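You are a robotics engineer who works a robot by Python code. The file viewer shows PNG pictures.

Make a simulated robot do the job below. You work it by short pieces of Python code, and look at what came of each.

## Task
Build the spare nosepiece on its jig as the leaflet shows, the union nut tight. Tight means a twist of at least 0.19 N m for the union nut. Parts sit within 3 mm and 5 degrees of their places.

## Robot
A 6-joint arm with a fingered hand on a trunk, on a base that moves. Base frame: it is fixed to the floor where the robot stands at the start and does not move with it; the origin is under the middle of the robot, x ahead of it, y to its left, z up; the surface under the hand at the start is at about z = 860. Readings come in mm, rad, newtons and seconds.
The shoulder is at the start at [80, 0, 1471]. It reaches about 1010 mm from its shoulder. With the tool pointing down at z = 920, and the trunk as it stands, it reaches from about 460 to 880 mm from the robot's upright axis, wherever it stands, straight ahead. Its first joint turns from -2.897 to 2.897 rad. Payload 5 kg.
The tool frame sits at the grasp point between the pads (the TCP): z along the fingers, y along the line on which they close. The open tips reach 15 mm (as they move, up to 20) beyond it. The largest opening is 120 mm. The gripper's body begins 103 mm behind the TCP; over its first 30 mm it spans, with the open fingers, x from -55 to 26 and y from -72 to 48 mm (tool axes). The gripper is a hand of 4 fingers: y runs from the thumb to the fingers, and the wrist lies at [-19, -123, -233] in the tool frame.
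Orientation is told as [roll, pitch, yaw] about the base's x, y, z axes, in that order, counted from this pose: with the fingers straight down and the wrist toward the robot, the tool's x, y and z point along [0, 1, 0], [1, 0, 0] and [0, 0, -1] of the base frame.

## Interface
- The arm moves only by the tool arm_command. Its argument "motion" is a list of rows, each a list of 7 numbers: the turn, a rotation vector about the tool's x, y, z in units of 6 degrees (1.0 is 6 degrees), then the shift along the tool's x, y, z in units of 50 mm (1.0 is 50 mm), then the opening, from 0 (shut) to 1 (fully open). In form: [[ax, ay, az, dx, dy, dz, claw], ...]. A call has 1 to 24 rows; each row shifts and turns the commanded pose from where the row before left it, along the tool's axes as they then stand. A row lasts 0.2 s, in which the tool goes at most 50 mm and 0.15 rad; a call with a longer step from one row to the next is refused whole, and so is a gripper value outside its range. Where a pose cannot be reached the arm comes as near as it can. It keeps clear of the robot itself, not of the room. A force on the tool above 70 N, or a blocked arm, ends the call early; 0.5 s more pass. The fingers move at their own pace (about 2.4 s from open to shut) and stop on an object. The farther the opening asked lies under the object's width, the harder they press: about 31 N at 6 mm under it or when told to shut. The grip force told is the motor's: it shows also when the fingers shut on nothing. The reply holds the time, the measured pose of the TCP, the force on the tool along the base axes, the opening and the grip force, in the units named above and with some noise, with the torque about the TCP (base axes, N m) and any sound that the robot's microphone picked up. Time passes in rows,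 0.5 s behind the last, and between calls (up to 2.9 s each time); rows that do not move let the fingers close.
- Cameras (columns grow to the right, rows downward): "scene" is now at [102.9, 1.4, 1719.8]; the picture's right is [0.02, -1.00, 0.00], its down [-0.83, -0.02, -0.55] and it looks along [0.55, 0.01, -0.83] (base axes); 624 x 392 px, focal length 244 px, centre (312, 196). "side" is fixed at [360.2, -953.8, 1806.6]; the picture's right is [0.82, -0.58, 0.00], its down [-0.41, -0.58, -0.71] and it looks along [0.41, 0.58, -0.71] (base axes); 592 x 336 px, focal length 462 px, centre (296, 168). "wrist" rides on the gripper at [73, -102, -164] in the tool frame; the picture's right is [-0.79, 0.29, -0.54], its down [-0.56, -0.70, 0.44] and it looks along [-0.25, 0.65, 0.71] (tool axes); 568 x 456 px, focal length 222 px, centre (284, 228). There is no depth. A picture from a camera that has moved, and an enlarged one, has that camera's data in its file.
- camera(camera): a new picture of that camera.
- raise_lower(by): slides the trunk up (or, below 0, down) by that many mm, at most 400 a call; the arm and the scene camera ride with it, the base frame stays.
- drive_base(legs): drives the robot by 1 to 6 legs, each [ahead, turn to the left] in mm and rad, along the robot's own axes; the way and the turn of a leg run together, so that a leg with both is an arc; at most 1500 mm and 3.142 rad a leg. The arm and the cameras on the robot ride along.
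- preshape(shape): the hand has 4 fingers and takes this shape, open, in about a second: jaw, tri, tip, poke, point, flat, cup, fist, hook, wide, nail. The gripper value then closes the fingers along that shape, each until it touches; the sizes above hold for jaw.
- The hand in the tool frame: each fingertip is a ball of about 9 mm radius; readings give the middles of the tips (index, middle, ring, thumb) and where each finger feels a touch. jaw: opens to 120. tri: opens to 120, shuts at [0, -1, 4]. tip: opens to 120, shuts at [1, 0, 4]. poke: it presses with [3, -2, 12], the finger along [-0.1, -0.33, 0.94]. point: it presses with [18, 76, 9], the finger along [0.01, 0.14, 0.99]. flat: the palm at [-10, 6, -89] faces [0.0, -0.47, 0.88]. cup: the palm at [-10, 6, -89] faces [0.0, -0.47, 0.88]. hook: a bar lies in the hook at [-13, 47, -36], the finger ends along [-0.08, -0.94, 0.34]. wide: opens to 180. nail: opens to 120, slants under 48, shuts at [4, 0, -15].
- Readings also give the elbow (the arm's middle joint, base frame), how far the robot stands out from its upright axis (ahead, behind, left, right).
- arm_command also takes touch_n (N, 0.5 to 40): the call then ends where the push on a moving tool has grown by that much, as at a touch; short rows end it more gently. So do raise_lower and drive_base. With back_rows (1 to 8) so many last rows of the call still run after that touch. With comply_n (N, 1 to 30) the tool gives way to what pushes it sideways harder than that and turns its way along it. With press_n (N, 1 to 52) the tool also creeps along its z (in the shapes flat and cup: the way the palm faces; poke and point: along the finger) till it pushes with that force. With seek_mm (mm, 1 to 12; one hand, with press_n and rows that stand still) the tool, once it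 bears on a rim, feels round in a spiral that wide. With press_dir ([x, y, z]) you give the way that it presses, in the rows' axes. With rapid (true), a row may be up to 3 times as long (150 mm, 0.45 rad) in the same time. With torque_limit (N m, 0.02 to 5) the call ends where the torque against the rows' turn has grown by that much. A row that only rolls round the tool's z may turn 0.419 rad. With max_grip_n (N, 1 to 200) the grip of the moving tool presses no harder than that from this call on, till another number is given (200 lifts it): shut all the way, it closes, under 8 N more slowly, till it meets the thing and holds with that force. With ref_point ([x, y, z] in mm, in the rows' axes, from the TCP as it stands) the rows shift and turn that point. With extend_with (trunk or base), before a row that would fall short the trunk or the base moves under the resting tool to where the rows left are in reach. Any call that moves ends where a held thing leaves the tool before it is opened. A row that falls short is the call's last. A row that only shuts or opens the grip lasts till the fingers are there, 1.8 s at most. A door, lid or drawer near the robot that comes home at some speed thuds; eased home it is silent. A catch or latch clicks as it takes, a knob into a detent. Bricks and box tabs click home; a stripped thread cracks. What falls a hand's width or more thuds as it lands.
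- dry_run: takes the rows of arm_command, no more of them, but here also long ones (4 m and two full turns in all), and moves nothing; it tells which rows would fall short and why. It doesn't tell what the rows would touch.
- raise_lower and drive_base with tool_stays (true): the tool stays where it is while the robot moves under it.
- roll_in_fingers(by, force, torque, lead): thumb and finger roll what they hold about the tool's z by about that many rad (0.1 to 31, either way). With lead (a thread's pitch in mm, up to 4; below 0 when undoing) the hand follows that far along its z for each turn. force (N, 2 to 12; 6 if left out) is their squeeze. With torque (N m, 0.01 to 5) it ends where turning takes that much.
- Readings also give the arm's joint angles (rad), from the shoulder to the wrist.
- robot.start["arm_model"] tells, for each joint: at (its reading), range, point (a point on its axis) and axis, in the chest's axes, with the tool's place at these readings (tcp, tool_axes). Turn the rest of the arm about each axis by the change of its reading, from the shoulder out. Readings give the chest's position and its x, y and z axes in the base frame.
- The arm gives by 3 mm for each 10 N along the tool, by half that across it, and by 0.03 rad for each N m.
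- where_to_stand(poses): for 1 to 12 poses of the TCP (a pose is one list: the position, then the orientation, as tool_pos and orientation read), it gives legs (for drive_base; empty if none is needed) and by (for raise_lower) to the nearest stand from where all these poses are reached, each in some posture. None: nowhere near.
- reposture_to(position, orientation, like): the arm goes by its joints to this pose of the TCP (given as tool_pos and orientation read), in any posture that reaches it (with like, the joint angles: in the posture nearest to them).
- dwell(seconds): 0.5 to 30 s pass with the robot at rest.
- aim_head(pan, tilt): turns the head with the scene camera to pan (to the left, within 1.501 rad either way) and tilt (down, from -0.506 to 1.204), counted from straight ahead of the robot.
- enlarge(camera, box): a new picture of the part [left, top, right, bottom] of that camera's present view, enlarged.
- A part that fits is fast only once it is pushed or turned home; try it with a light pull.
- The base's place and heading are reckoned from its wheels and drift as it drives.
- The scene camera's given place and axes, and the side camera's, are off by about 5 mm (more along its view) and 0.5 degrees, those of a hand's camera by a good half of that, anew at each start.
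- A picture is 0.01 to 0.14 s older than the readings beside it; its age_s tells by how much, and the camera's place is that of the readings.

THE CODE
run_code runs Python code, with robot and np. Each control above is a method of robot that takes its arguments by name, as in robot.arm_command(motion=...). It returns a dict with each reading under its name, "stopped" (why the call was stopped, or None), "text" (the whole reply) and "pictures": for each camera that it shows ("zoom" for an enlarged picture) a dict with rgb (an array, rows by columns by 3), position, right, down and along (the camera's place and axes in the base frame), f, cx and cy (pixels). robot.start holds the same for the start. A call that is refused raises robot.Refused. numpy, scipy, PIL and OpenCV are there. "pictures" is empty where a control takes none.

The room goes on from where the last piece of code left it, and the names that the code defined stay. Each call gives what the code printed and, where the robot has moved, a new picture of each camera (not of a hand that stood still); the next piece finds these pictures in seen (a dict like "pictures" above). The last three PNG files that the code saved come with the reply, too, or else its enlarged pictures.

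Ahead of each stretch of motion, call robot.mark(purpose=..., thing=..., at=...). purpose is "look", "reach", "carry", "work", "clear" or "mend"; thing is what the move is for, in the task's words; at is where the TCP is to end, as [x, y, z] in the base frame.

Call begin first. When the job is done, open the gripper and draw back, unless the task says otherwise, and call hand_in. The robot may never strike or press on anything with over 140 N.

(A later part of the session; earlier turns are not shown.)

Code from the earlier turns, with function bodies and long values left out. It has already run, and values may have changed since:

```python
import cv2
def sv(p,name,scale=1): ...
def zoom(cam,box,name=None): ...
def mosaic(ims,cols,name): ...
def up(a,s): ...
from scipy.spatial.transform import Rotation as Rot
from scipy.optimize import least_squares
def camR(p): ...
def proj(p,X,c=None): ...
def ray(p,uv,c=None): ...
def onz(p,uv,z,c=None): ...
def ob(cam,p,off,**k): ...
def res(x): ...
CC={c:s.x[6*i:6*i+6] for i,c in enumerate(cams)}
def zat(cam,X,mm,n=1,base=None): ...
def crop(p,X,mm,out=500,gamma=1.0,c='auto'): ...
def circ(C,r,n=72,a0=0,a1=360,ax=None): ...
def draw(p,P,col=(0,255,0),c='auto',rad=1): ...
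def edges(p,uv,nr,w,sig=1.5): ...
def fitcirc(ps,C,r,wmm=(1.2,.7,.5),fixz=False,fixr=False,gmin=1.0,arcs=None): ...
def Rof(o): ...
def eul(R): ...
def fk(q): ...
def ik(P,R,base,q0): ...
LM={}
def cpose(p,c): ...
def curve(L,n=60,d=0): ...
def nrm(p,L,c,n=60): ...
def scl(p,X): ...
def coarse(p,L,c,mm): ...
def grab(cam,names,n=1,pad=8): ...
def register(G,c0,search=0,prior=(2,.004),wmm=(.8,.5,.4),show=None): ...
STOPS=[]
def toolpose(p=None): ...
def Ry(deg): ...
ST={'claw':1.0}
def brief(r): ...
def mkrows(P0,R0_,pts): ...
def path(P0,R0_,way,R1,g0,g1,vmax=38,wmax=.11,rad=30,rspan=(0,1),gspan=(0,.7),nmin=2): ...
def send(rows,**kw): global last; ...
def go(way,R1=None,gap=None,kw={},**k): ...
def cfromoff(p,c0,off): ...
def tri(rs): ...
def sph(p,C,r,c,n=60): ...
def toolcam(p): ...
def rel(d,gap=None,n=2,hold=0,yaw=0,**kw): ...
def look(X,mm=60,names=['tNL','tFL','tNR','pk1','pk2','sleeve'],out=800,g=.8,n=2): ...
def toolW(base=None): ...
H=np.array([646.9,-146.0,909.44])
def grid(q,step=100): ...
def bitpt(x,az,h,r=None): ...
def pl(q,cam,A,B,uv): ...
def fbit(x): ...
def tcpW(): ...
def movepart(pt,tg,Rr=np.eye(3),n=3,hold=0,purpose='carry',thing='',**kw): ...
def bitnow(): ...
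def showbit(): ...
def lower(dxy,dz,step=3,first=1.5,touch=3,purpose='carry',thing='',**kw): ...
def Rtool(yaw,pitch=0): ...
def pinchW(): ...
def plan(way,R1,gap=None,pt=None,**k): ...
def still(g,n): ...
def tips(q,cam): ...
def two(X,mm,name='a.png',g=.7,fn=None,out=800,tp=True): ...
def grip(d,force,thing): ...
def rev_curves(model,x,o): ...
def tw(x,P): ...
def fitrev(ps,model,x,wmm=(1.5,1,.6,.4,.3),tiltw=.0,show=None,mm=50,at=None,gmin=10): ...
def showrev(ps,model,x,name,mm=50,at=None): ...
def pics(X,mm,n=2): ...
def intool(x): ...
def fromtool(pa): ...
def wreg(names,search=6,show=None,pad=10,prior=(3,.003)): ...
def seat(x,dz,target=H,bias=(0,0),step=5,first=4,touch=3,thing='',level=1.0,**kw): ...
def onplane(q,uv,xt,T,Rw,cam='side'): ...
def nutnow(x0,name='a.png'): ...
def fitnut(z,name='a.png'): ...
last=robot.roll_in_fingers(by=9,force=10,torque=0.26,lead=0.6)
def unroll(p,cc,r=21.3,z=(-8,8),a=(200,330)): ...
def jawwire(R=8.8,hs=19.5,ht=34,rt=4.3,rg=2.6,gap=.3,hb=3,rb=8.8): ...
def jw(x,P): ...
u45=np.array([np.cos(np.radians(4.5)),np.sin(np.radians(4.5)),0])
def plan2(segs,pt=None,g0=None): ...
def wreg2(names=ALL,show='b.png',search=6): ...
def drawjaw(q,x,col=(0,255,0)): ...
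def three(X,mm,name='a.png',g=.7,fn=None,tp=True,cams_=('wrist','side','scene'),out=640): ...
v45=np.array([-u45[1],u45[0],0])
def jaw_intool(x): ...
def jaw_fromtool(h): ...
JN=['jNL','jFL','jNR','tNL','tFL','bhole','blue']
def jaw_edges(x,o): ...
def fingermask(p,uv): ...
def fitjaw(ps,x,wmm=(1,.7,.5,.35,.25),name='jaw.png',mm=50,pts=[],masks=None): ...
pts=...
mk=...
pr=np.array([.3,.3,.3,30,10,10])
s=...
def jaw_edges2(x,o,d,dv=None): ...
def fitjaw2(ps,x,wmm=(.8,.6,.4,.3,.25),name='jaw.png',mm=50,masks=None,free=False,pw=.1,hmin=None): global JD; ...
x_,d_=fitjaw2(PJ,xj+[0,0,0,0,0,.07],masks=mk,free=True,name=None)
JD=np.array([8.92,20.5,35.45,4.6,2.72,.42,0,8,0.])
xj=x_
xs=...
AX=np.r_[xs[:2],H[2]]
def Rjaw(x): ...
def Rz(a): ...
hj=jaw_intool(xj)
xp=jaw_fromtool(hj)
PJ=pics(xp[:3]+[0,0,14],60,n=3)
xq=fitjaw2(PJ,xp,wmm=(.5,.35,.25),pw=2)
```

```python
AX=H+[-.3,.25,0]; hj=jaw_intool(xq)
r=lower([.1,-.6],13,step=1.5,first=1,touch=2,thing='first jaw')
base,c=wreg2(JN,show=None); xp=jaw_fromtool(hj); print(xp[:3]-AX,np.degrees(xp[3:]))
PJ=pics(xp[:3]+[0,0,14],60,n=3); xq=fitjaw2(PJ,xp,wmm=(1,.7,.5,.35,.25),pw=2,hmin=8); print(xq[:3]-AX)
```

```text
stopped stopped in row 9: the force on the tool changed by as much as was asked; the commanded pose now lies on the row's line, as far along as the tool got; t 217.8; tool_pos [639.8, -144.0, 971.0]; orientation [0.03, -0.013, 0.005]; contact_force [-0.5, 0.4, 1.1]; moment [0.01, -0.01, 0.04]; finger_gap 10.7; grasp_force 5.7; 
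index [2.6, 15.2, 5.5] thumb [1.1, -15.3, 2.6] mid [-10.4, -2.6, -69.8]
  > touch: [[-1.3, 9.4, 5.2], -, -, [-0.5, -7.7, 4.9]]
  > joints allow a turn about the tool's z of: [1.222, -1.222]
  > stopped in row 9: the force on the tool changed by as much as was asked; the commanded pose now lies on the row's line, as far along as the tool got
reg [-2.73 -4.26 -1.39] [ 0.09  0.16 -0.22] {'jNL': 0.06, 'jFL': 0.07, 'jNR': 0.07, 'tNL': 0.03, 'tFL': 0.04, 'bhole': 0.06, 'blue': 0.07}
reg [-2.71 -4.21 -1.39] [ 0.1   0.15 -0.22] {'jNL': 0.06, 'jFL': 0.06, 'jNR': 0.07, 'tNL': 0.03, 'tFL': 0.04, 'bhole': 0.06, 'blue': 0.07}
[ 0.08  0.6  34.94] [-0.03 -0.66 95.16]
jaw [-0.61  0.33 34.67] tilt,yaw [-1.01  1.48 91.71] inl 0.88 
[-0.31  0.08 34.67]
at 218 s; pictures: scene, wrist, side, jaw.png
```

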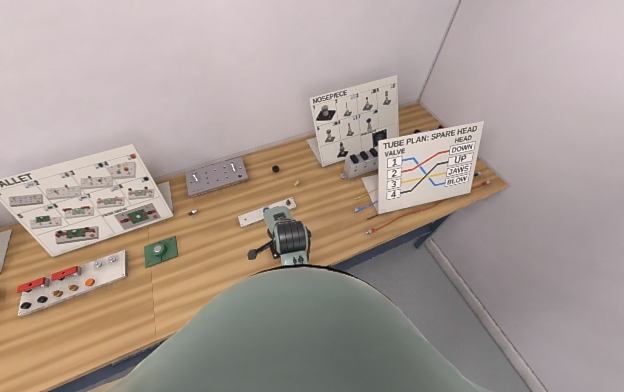

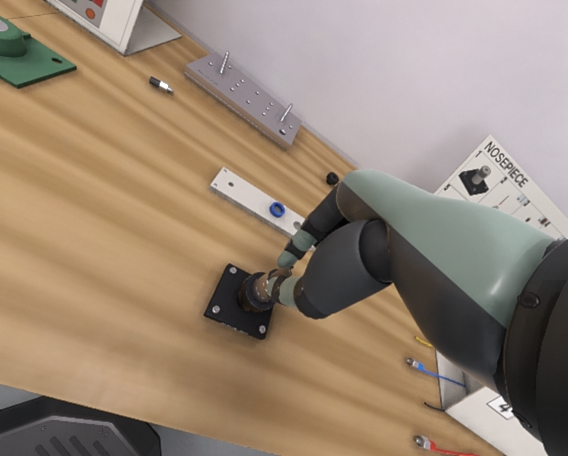

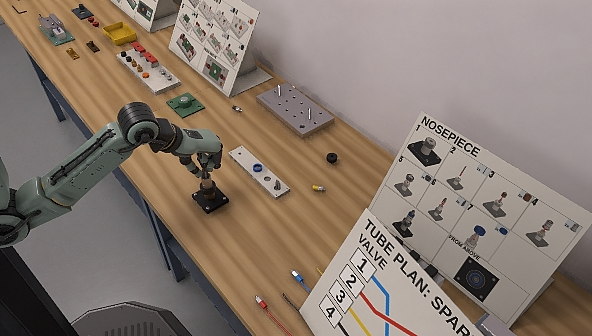

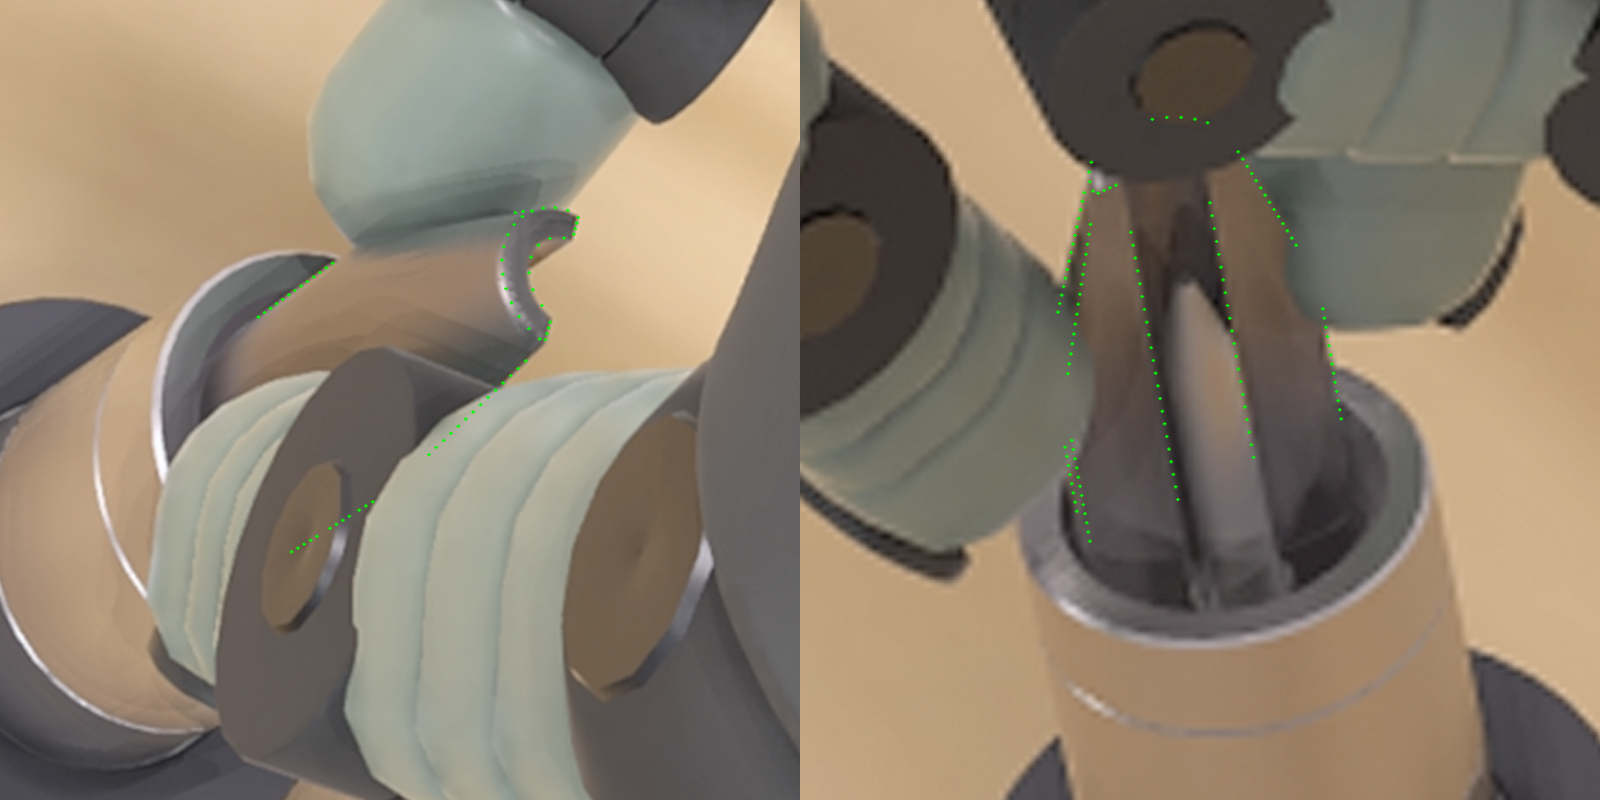

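```python
C0,Rw=pinchW(); tg=np.r_[LM['pk2'][:2],884.7]+2.9*u45; R1=Rtool(90.5,-0.8)
S=plan2([([C0+[0,0,38]],None,32,dict(vmax=22)),([[C0[0]+70,C0[1]-30,C0[2]+36],[tg[0]-10,tg[1]+4,950],tg+[0,0,30]],R1,28,dict(vmax=34,rad=40,rspan=(0.05,1),gspan=(.3,.5),wmax=.145))],g0=32)
robot.mark(purpose='clear',thing='first jaw',at=S[0][1]); r=send(still(32,3)+S[0][0])
base,c=wreg2(JN,show=None)
PJ=pics(AX+[0,0,52],60,n=3); xA=fitjaw2(PJ,xq,wmm=(1,.7,.5,.35,.25),pw=.5,hmin=9); print(xA[:3]-AX)
```

```text
[3, 18] every row is in reach
stopped None; t 220.4; tool_pos [639.5, -143.6, 1007.8]; orientation [0.03, -0.013, 0.005]; contact_force [0.7, -0.5, 0.6]; moment [0.04, 0.03, -0.01]; finger_gap 29.9; grasp_force 0.1; 
index [0.8, 25.2, 5.2] thumb [-0.2, -25.7, 4.3] mid [-12.3, -3.5, -57.1]
  > joints allow a turn about the tool's z of: [1.047, -1.047]
reg [-3.4  -3.44 -1.5 ] [ 0.04  0.25 -0.19] {'jNL': 0.07, 'jFL': 0.05, 'jNR': 0.07, 'tNL': 0.03, 'tFL': 0.04, 'bhole': 0.06, 'blue': 0.03}
reg [-3.38 -3.41 -1.49] [ 0.04  0.24 -0.19] {'jNL': 0.07, 'jFL': 0.06, 'jNR': 0.07, 'tNL': 0.03, 'tFL': 0.04, 'bhole': 0.05, 'blue': 0.03}
jaw [-0.23 -0.1  34.5 ] tilt,yaw [-0.99 -0.07 91.44] inl 0.84 
[ 0.07 -0.35 34.5 ]
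at 220 s; pictures: scene, wrist, side, jaw.png
```

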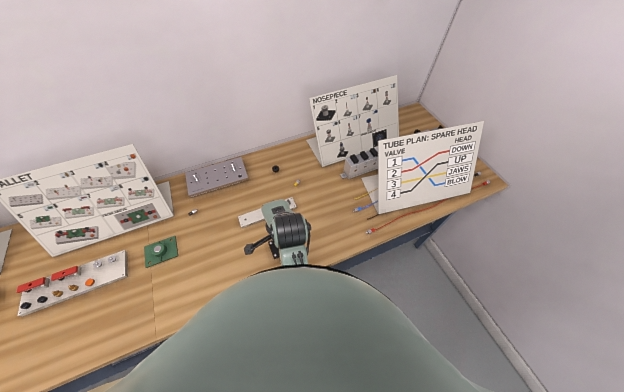

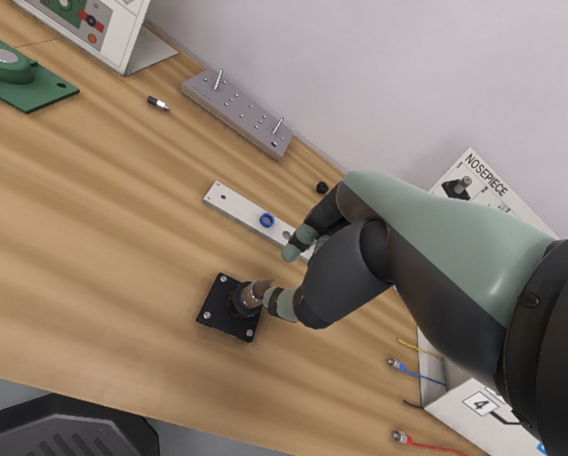

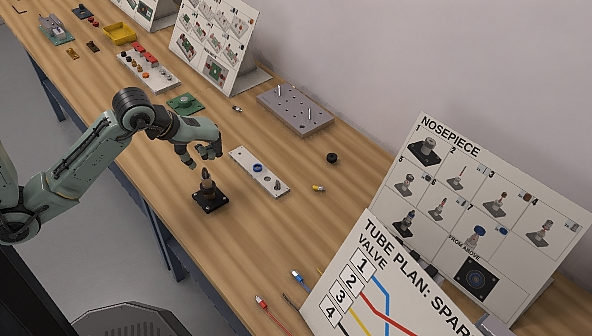

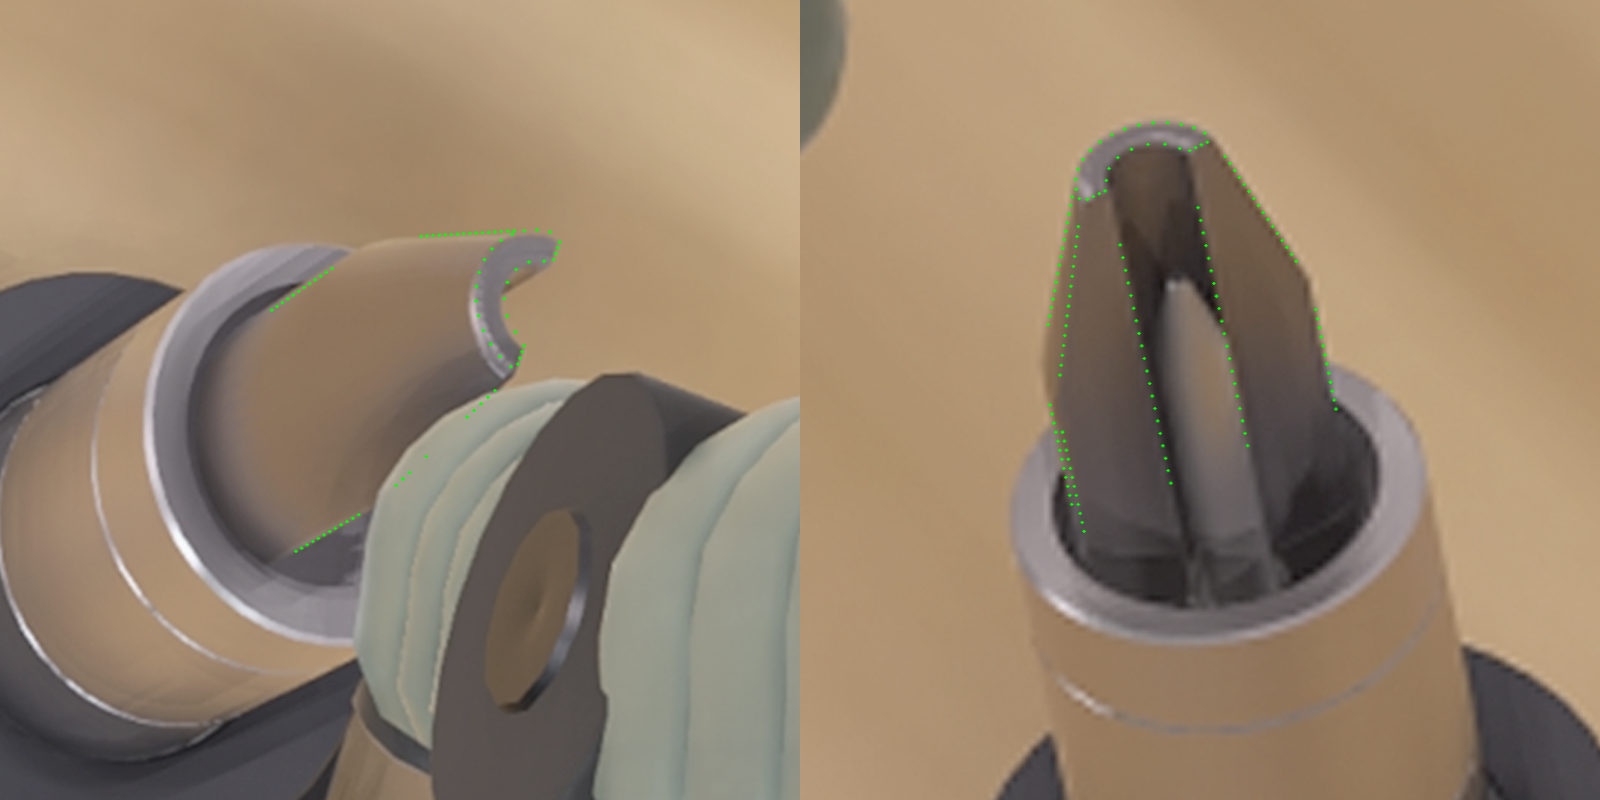

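```python
S=plan2([([[C0[0]+70,C0[1]-30,C0[2]+36],[tg[0]-10,tg[1]+4,950],tg+[0,0,30]],R1,27,dict(vmax=34,rad=40,rspan=(0.05,1),gspan=(.3,.35),wmax=.145))])
robot.mark(purpose='reach',thing='second jaw',at=S[0][1]); r=send(S[0][0])
# camera mount and base offset, from all stops so far
def mountfit():
    use=[s_ for s_ in STOPS[1:] if len(s_['G'])>=6]
    def f(y):
        r=[]
        for s_ in use:
            o,Rc=cpose(s_['base'],s_['c']); o2,R2=cpose(s_['base'],y[:6]); Rg=Rot.from_rotvec(y[9:]).as_matrix()
            o2=H+Rg@(o2-y[6:9]-H); R2=Rg@R2
            r+=list(o2-o)+list(200*Rot.from_matrix(R2@Rc.T).as_rotvec())
        return np.r_[r,y[:3]*.05,y[3:6]*20,y[9:]*20]
    s=least_squares(f,np.zeros(12),loss='soft_l1'); print('mount',s.x[:3],np.degrees(s.x[3:6]),'off',s.x[6:9],np.degrees(s.x[9:]),'rms',np.sqrt(np.mean(s.fun**2))); return s.x
MF=mountfit()
def prior_c(b):
    o2,R2=cpose(b,MF[:6]); Rg=Rot.from_rotvec(MF[9:]).as_matrix(); o2=H+Rg@(o2-MF[6:9]-H); R2=Rg@R2; R=camR(b)
    return np.r_[R.T@(o2-b['position']),Rot.from_matrix(R.T@R2).as_rotvec()]
def wreg(names,search=5,show=None,pad=10,prior=(2,.003)):
    b=zoom('wrist',[0,0,568,456]); c0=prior_c(b); CC['wrist']=c0
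    base,G=grab('wrist',names,pad=pad)
    c,D=register(G,c0,search=search,prior=prior,show=show); CC['wrist']=c
    STOPS.append(dict(base=base,G=G,D=D,c=c,LM={k:LM[k].copy() for k in G},t=last['t']))
    return base,c
base,c=wreg2(show='reg.png',search=5); C,Rw=pinchW(); print('pinch err',C-tg,np.degrees(eul(Rw)))
xj2=np.r_[LM['pk2'][:2],863.3,0,0,np.radians(4.5)]
def drawjaw(q,x,col=(0,255,0)): return draw(q,jw(x,jaw_edges2(x,cpose(q,CC[q['cam']])[0],JD)[0][::2]),col)
Q=three(tg+[0,0,12],90,fn=lambda q:drawjaw(q,xj2),name='jaw.png')
```

```text
[18] every row is in reach
stopped None; t 224.2; tool_pos [810.2, -221.3, 917.8]; orientation [0.003, -0.022, 1.574]; contact_force [0.8, -0.3, 0.2]; moment [0.04, 0.01, -0.01]; finger_gap 26.0; grasp_force 0.0; 
index [0.9, 22.2, 5.8] thumb [-0.4, -24.0, 3.1] mid [-12.3, -3.5, -57.1]
  > joints allow a turn about the tool's z of: [3.665, -0.873]
mount [-1.63 -2.76 -8.63] [-0.21  0.09 -0.17] off [-5.62 -0.36  4.86] [ 0.   -0.23  0.13] rms 0.5105054910057804
reg [ 1.44  2.3  -4.34] [-0.19  0.05 -0.34] {'tNL': 0.03, 'tFL': 0.06, 'tNR': 0.03, 'tFR': 0.08, 'bhole': 0.05, 'blue': 0.04, 'pk1': 0.06, 'pk2': 0.09, 'jNL': 0.23, 'jFL': 0.07, 'jNR': 0.06, 'jFR': 0.04}
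reg [ 1.45  2.29 -4.35] [-0.2   0.05 -0.35] {'tNL': 0.03, 'tFL': 0.06, 'tNR': 0.03, 'tFR': 0.08, 'bhole': 0.04, 'blue': 0.04, 'pk1': 0.06, 'pk2': 0.09, 'jFL': 0.07, 'jNR': 0.05, 'jFR': 0.03}
pinch err [ 0.23  2.7  30.12] [ 0.03 -1.1  90.37]
at 224 s; pictures: scene, wrist, side, reg.png, jaw.png
```

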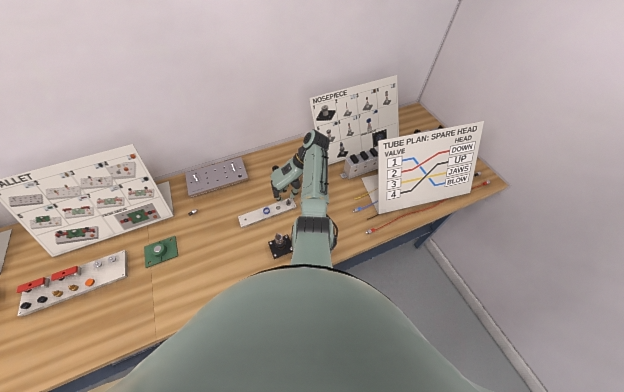

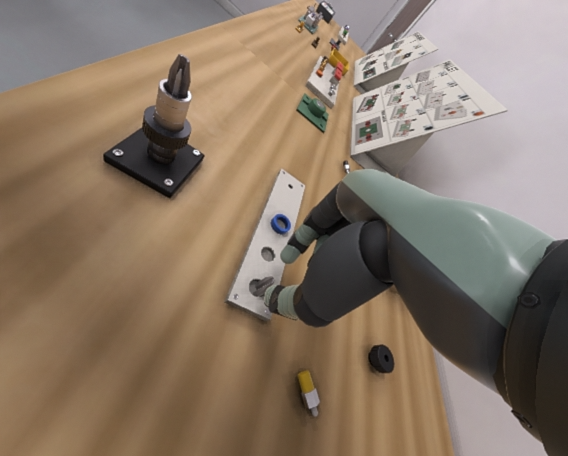

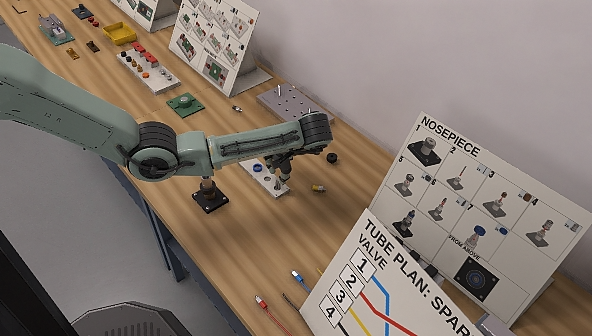

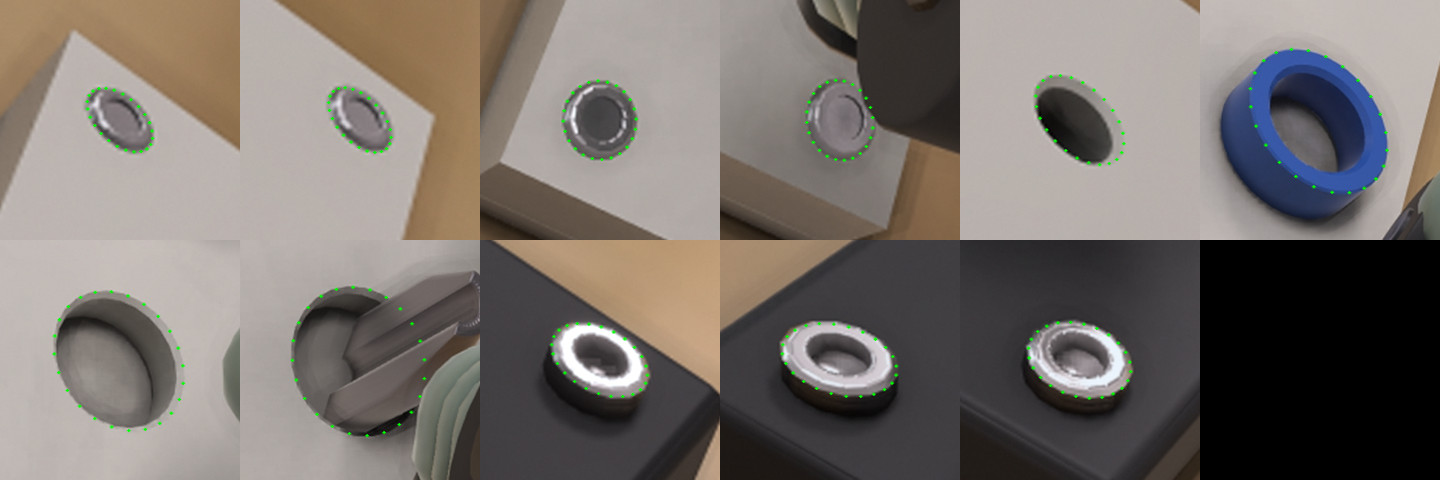

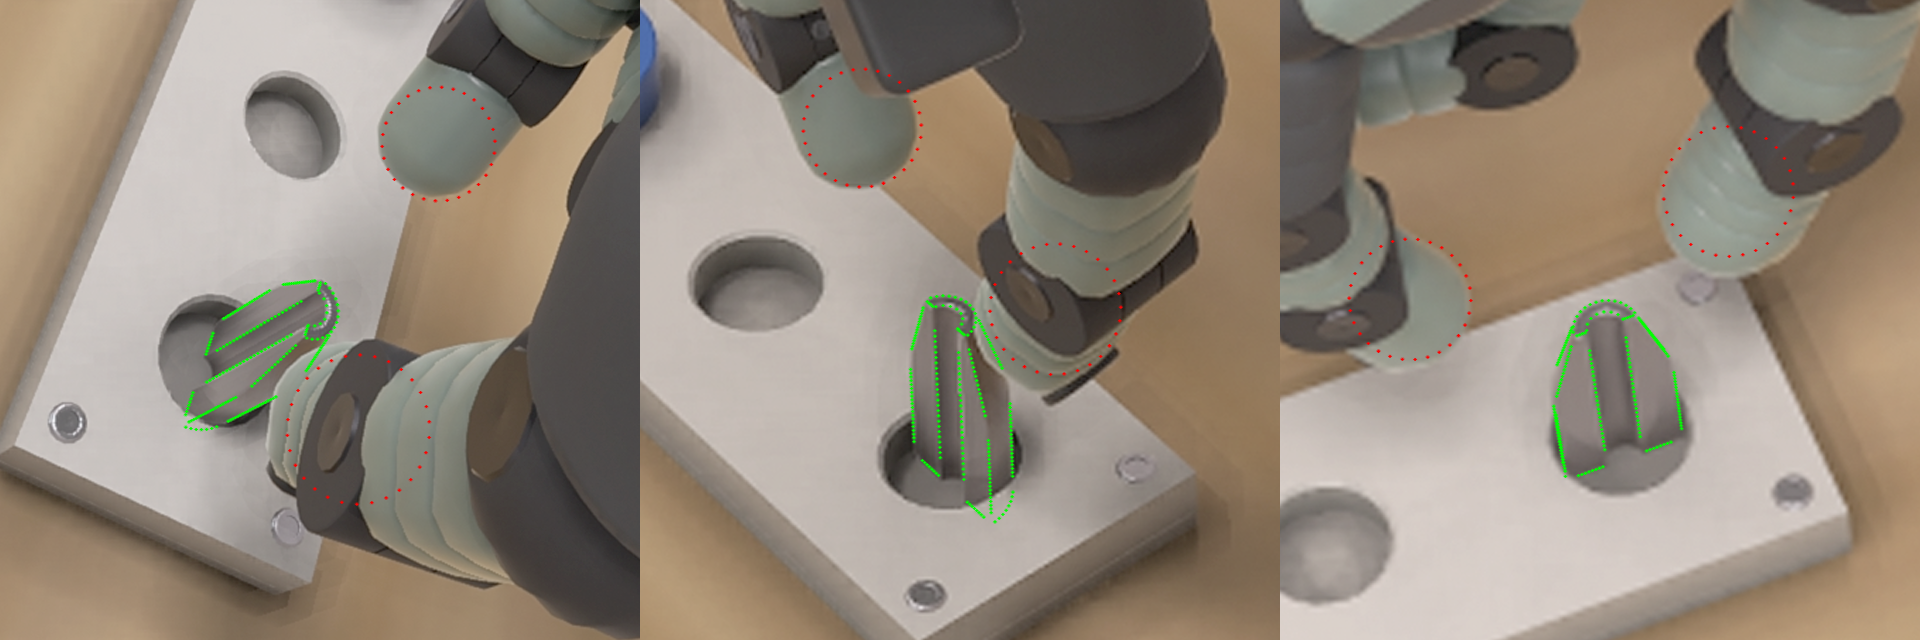

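```python
PJ=[zat(cam,AX+[0,0,52],60,n=3) for cam in ('wrist','side','scene')]
xA=fitjaw2(PJ,xA,wmm=(.7,.5,.35,.25),pw=.3,hmin=9,name='jawA.png'); print(xA[:3]-AX)
r=lower([-.1,-2.6],30,step=4,first=2,touch=3,purpose='reach',thing='second jaw',max_grip_n=6)
base,c=wreg2(show=None); C,Rw=pinchW(); print('pinch err',C-tg,np.degrees(eul(Rw)))
Q=three(tg,60,fn=lambda q:drawjaw(q,xj2),name='jaw.png')
```

```text
jaw [ 0.01  0.4  34.55] tilt,yaw [-0.32 -0.35 93.29] inl 0.8 
[ 0.31  0.15 34.55]
stopped None; t 226.3; tool_pos [810.4, -224.7, 887.8]; orientation [0.006, -0.022, 1.573]; contact_force [-1.1, -0.2, 0.2]; moment [0.03, 0.03, -0.02]; finger_gap 26.0; grasp_force 0.1; 
index [0.9, 22.2, 5.8] thumb [-0.4, -24.0, 3.1] mid [-12.3, -3.5, -57.1]
  > joints allow a turn about the tool's z of: [4.363, -0.524]
reg [ 0.07  2.39 -4.47] [-0.27  0.16 -0.33] {'tNL': 0.03, 'tFL': 0.06, 'tNR': 0.05, 'tFR': 0.18, 'bhole': 0.04, 'blue': 0.06, 'pk1': 0.04, 'pk2': 0.08, 'jNL': 0.12, 'jFL': 0.09, 'jNR': 0.07, 'jFR': 0.04}
reg [ 0.09  2.31 -4.51] [-0.29  0.16 -0.34] {'tNL': 0.03, 'tFL': 0.07, 'tNR': 0.05, 'bhole': 0.04, 'blue': 0.04, 'pk1': 0.04, 'pk2': 0.08, 'jFL': 0.09, 'jNR': 0.07, 'jFR': 0.04}
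pinch err [ 0.2  -0.36 -0.44] [ 0.04 -1.09 90.27]
at 226 s; pictures: scene, wrist, side, jawA.png, jaw.png
```

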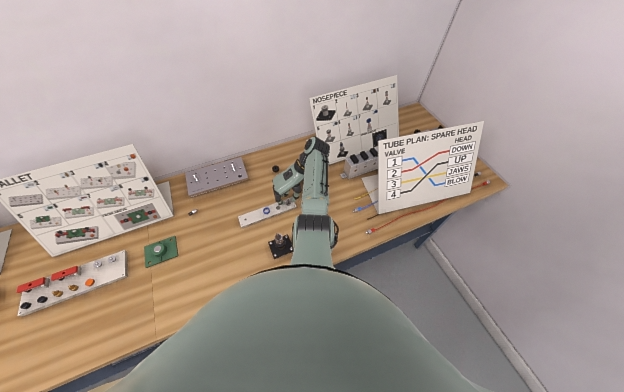

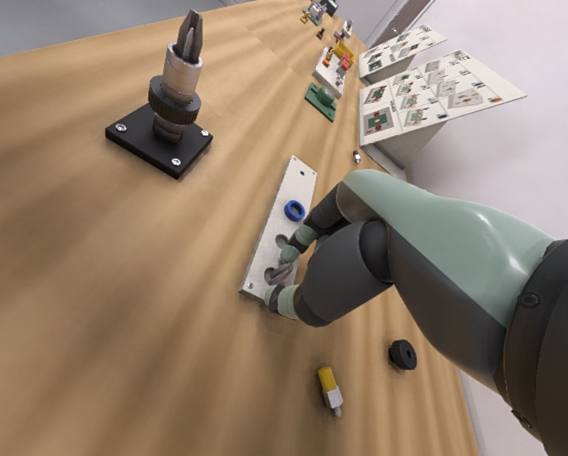

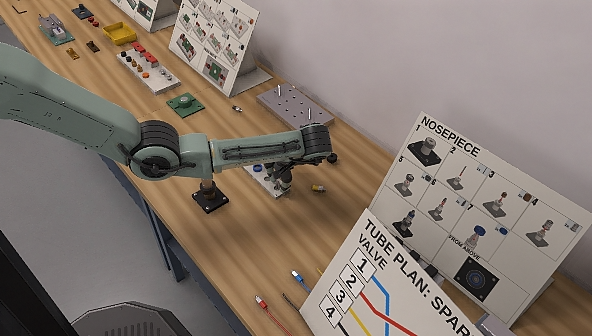

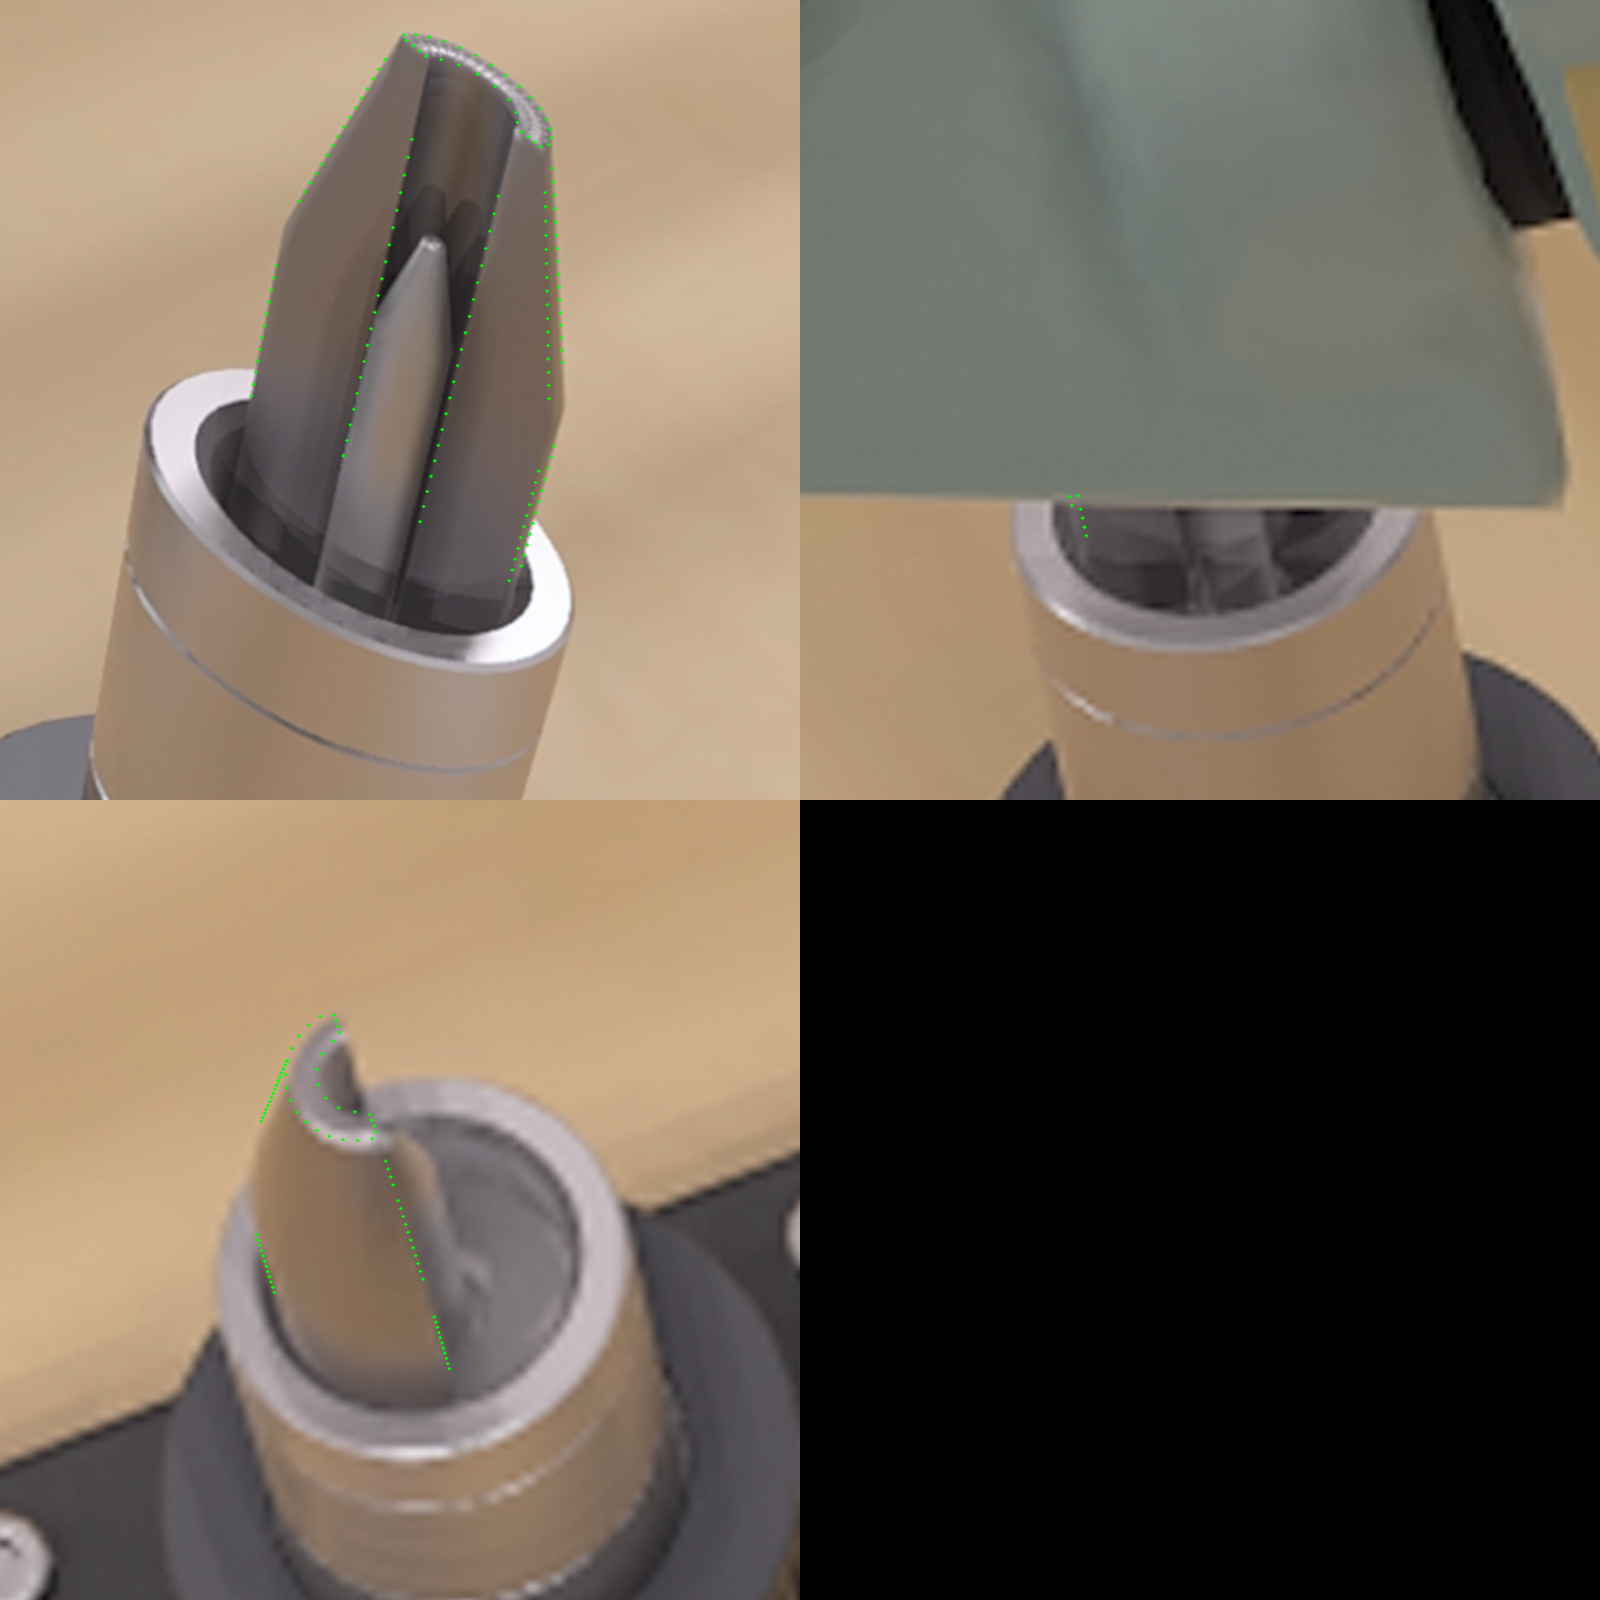

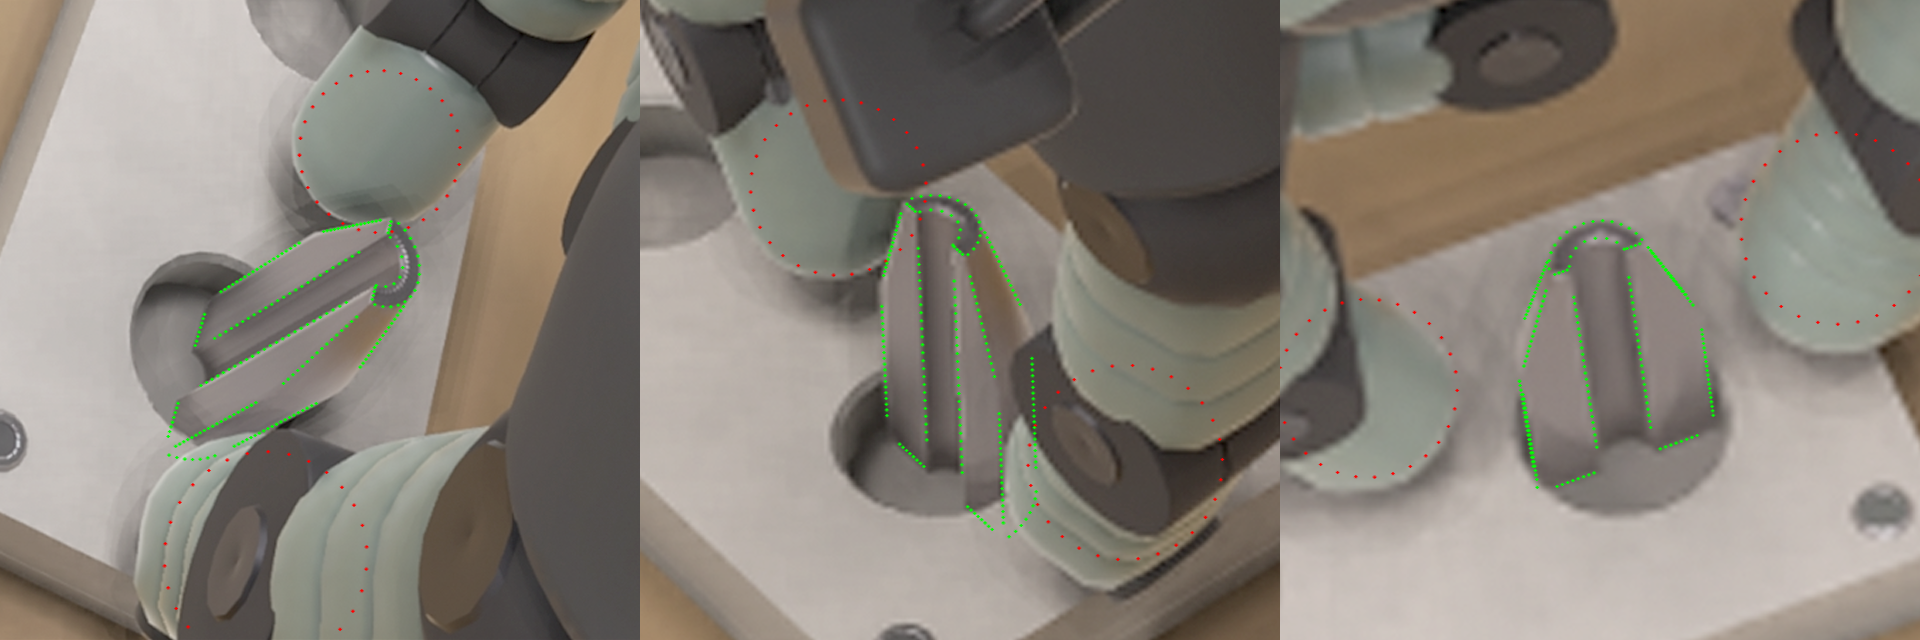

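```python
P,R=toolpose(); g=ST['claw']; d=np.array([0,0,1.0]); robot.mark(purpose='reach',thing='second jaw',at=(P+d).tolist())
r=send([[0,0,0,*(R.T@d/50),g],[0,0,0,0,0,0,g]]+still(0,3),max_grip_n=6)
base,c=wreg2(show=None); C,Rw=pinchW(); print('pinch err',C-tg,np.degrees(eul(Rw)))
PJ=[zat(cam,tg,60,n=3) for cam in ('wrist','scene')]
xB=fitjaw2(PJ,xj2,wmm=(1.5,1,.7,.5,.35,.25),pw=1,hmin=-1); print(xB[:3]-xj2[:3])
```

```text
stopped None; t 228.1; tool_pos [810.3, -224.2, 888.6]; orientation [0.003, -0.02, 1.57]; contact_force [-0.8, -0.2, 0.4]; moment [0.03, 0.0, -0.01]; finger_gap 14.8; grasp_force 5.2; 
index [2.6, 13.6, 5.1] thumb [-0.2, -17.9, 3.0] mid [-12.3, -4.2, -63.0]
  > mean force: [-0.16, 0.22, 0.07]
  > touch: [[4.0, 5.8, 4.8], -, -, [3.6, -11.3, 4.8]]
  > joints allow a turn about the tool's z of: [4.363, -0.524]
reg [ 1.17  1.96 -4.12] [-0.3   0.03 -0.22] {'tNL': 0.04, 'tFL': 0.08, 'tNR': 0.05, 'tFR': 0.09, 'bhole': 0.05, 'blue': 0.05, 'pk1': 0.04, 'pk2': 0.08, 'jNL': 0.19, 'jFL': 0.09, 'jNR': 0.05, 'jFR': 0.06}
reg [ 1.16  1.95 -4.1 ] [-0.3   0.03 -0.22] {'tNL': 0.04, 'tFL': 0.08, 'tNR': 0.04, 'bhole': 0.05, 'blue': 0.05, 'pk1': 0.04, 'pk2': 0.08, 'jFL': 0.09, 'jNR': 0.06, 'jFR': 0.06}
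pinch err [ 0.23 -0.42  0.4 ] [ 0.02 -1.07 90.26]
jaw [165.04 -77.87 -46.9 ] tilt,yaw [0.92 2.42 7.07] inl 0.78 
[-1.6  -0.72 -0.76]
at 228 s; pictures: scene, wrist, side, jaw.png
```

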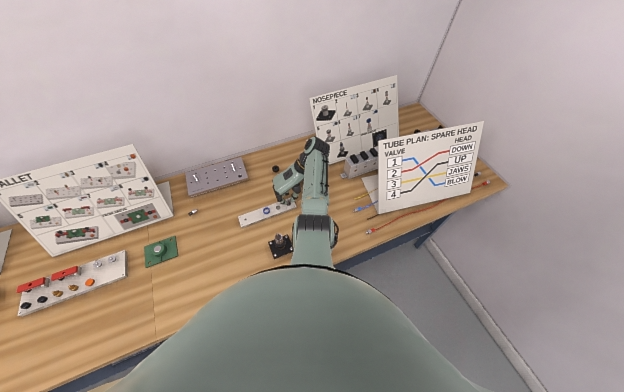

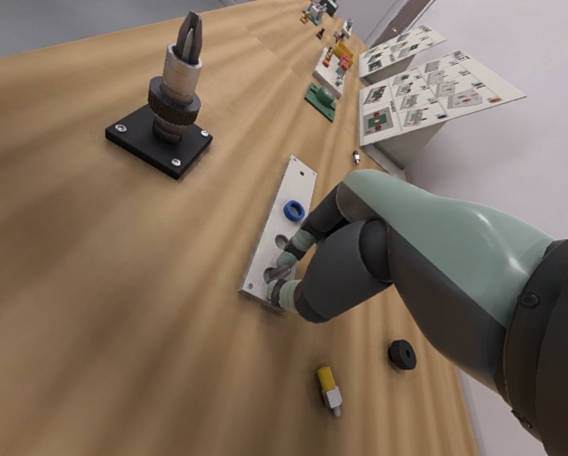

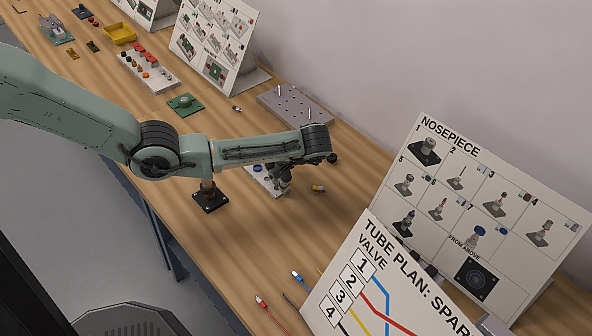

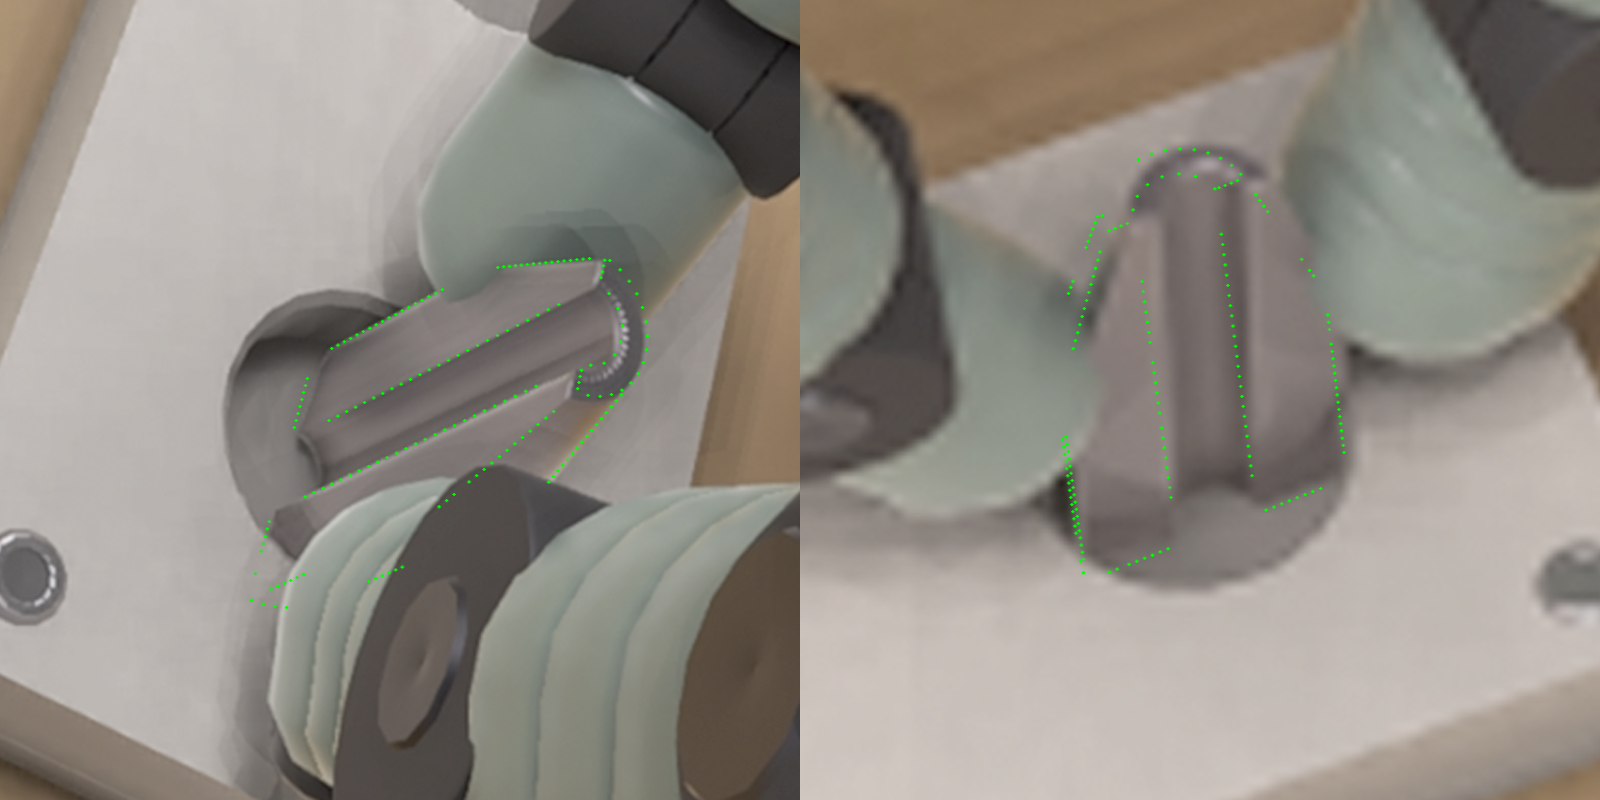

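```python
C,Rw=pinchW(); hj=jaw_intool(np.r_[xj2[:3]+[-.8,-.5,0],np.radians([3,1.5,6])])
S=plan2([([C+[0,0,32]],None,None,dict(vmax=14))])
robot.mark(purpose='carry',thing='second jaw',at=S[0][1]); r=send(S[0][0])
base,c=wreg2(show=None); xp=jaw_fromtool(hj)
bs,Gs=grab('scene',['jNL','jFL','jNR','tNL','tFL','tNR','pk1','pk2','blue','bhole'],pad=10); CC['scene'],_=register(Gs,CC['scene'],search=4,prior=(2,.002))
PJ=[zat(cam,xp[:3]+[0,0,16],60,n=3) for cam in ('wrist','scene')]
xB=fitjaw2(PJ,xp,wmm=(1.5,1.2,1,.7,.5,.35,.25),pw=1); print(xB[:3]-xp[:3])
```

```text
[4] every row is in reach
stopped None; t 229.3; tool_pos [811.7, -224.2, 919.7]; orientation [0.003, -0.02, 1.57]; contact_force [-0.2, -0.5, -1.2]; moment [0.01, 0.0, -0.02]; finger_gap 14.5; grasp_force 5.9; 
index [2.6, 13.6, 5.1] thumb [-0.2, -17.9, 3.0] mid [-11.6, -2.5, -68.7]
  > touch: [[4.6, 6.9, 5.3], -, -, [4.8, -10.6, 5.4]]
  > joints allow a turn about the tool's z of: [3.665, -0.873]
reg [ 1.66  1.4  -3.53] [-0.15  0.04 -0.32] {'tNL': 0.04, 'tFL': 0.05, 'tNR': 0.06, 'tFR': 0.09, 'bhole': 0.04, 'blue': 0.04, 'pk1': 0.04, 'pk2': 0.13, 'jNL': 0.21, 'jFL': 0.06, 'jNR': 0.06, 'jFR': 0.04}
reg [ 1.68  1.39 -3.54] [-0.15  0.04 -0.32] {'tNL': 0.03, 'tFL': 0.06, 'tNR': 0.06, 'tFR': 0.09, 'bhole': 0.05, 'blue': 0.04, 'pk1': 0.04, 'pk2': 0.13, 'jFL': 0.07, 'jNR': 0.05, 'jFR': 0.04}
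reg [ 3.78 -3.24  3.36] [-0.01  0.1  -0.23] {'jNL': 0.05, 'jFL': 0.01, 'jNR': 0.01, 'tNL': 0.04, 'tFL': 0.03, 'tNR': 0.04, 'pk1': 0.11, 'pk2': 0.05, 'blue': 0.03, 'bhole': 0.09}
jaw [165.74 -78.02 -13.81] tilt,yaw [4.05 0.94 6.03] inl 0.89 
[-1.13 -0.46  0.57]
at 229 s; pictures: scene, wrist, side, jaw.png
```

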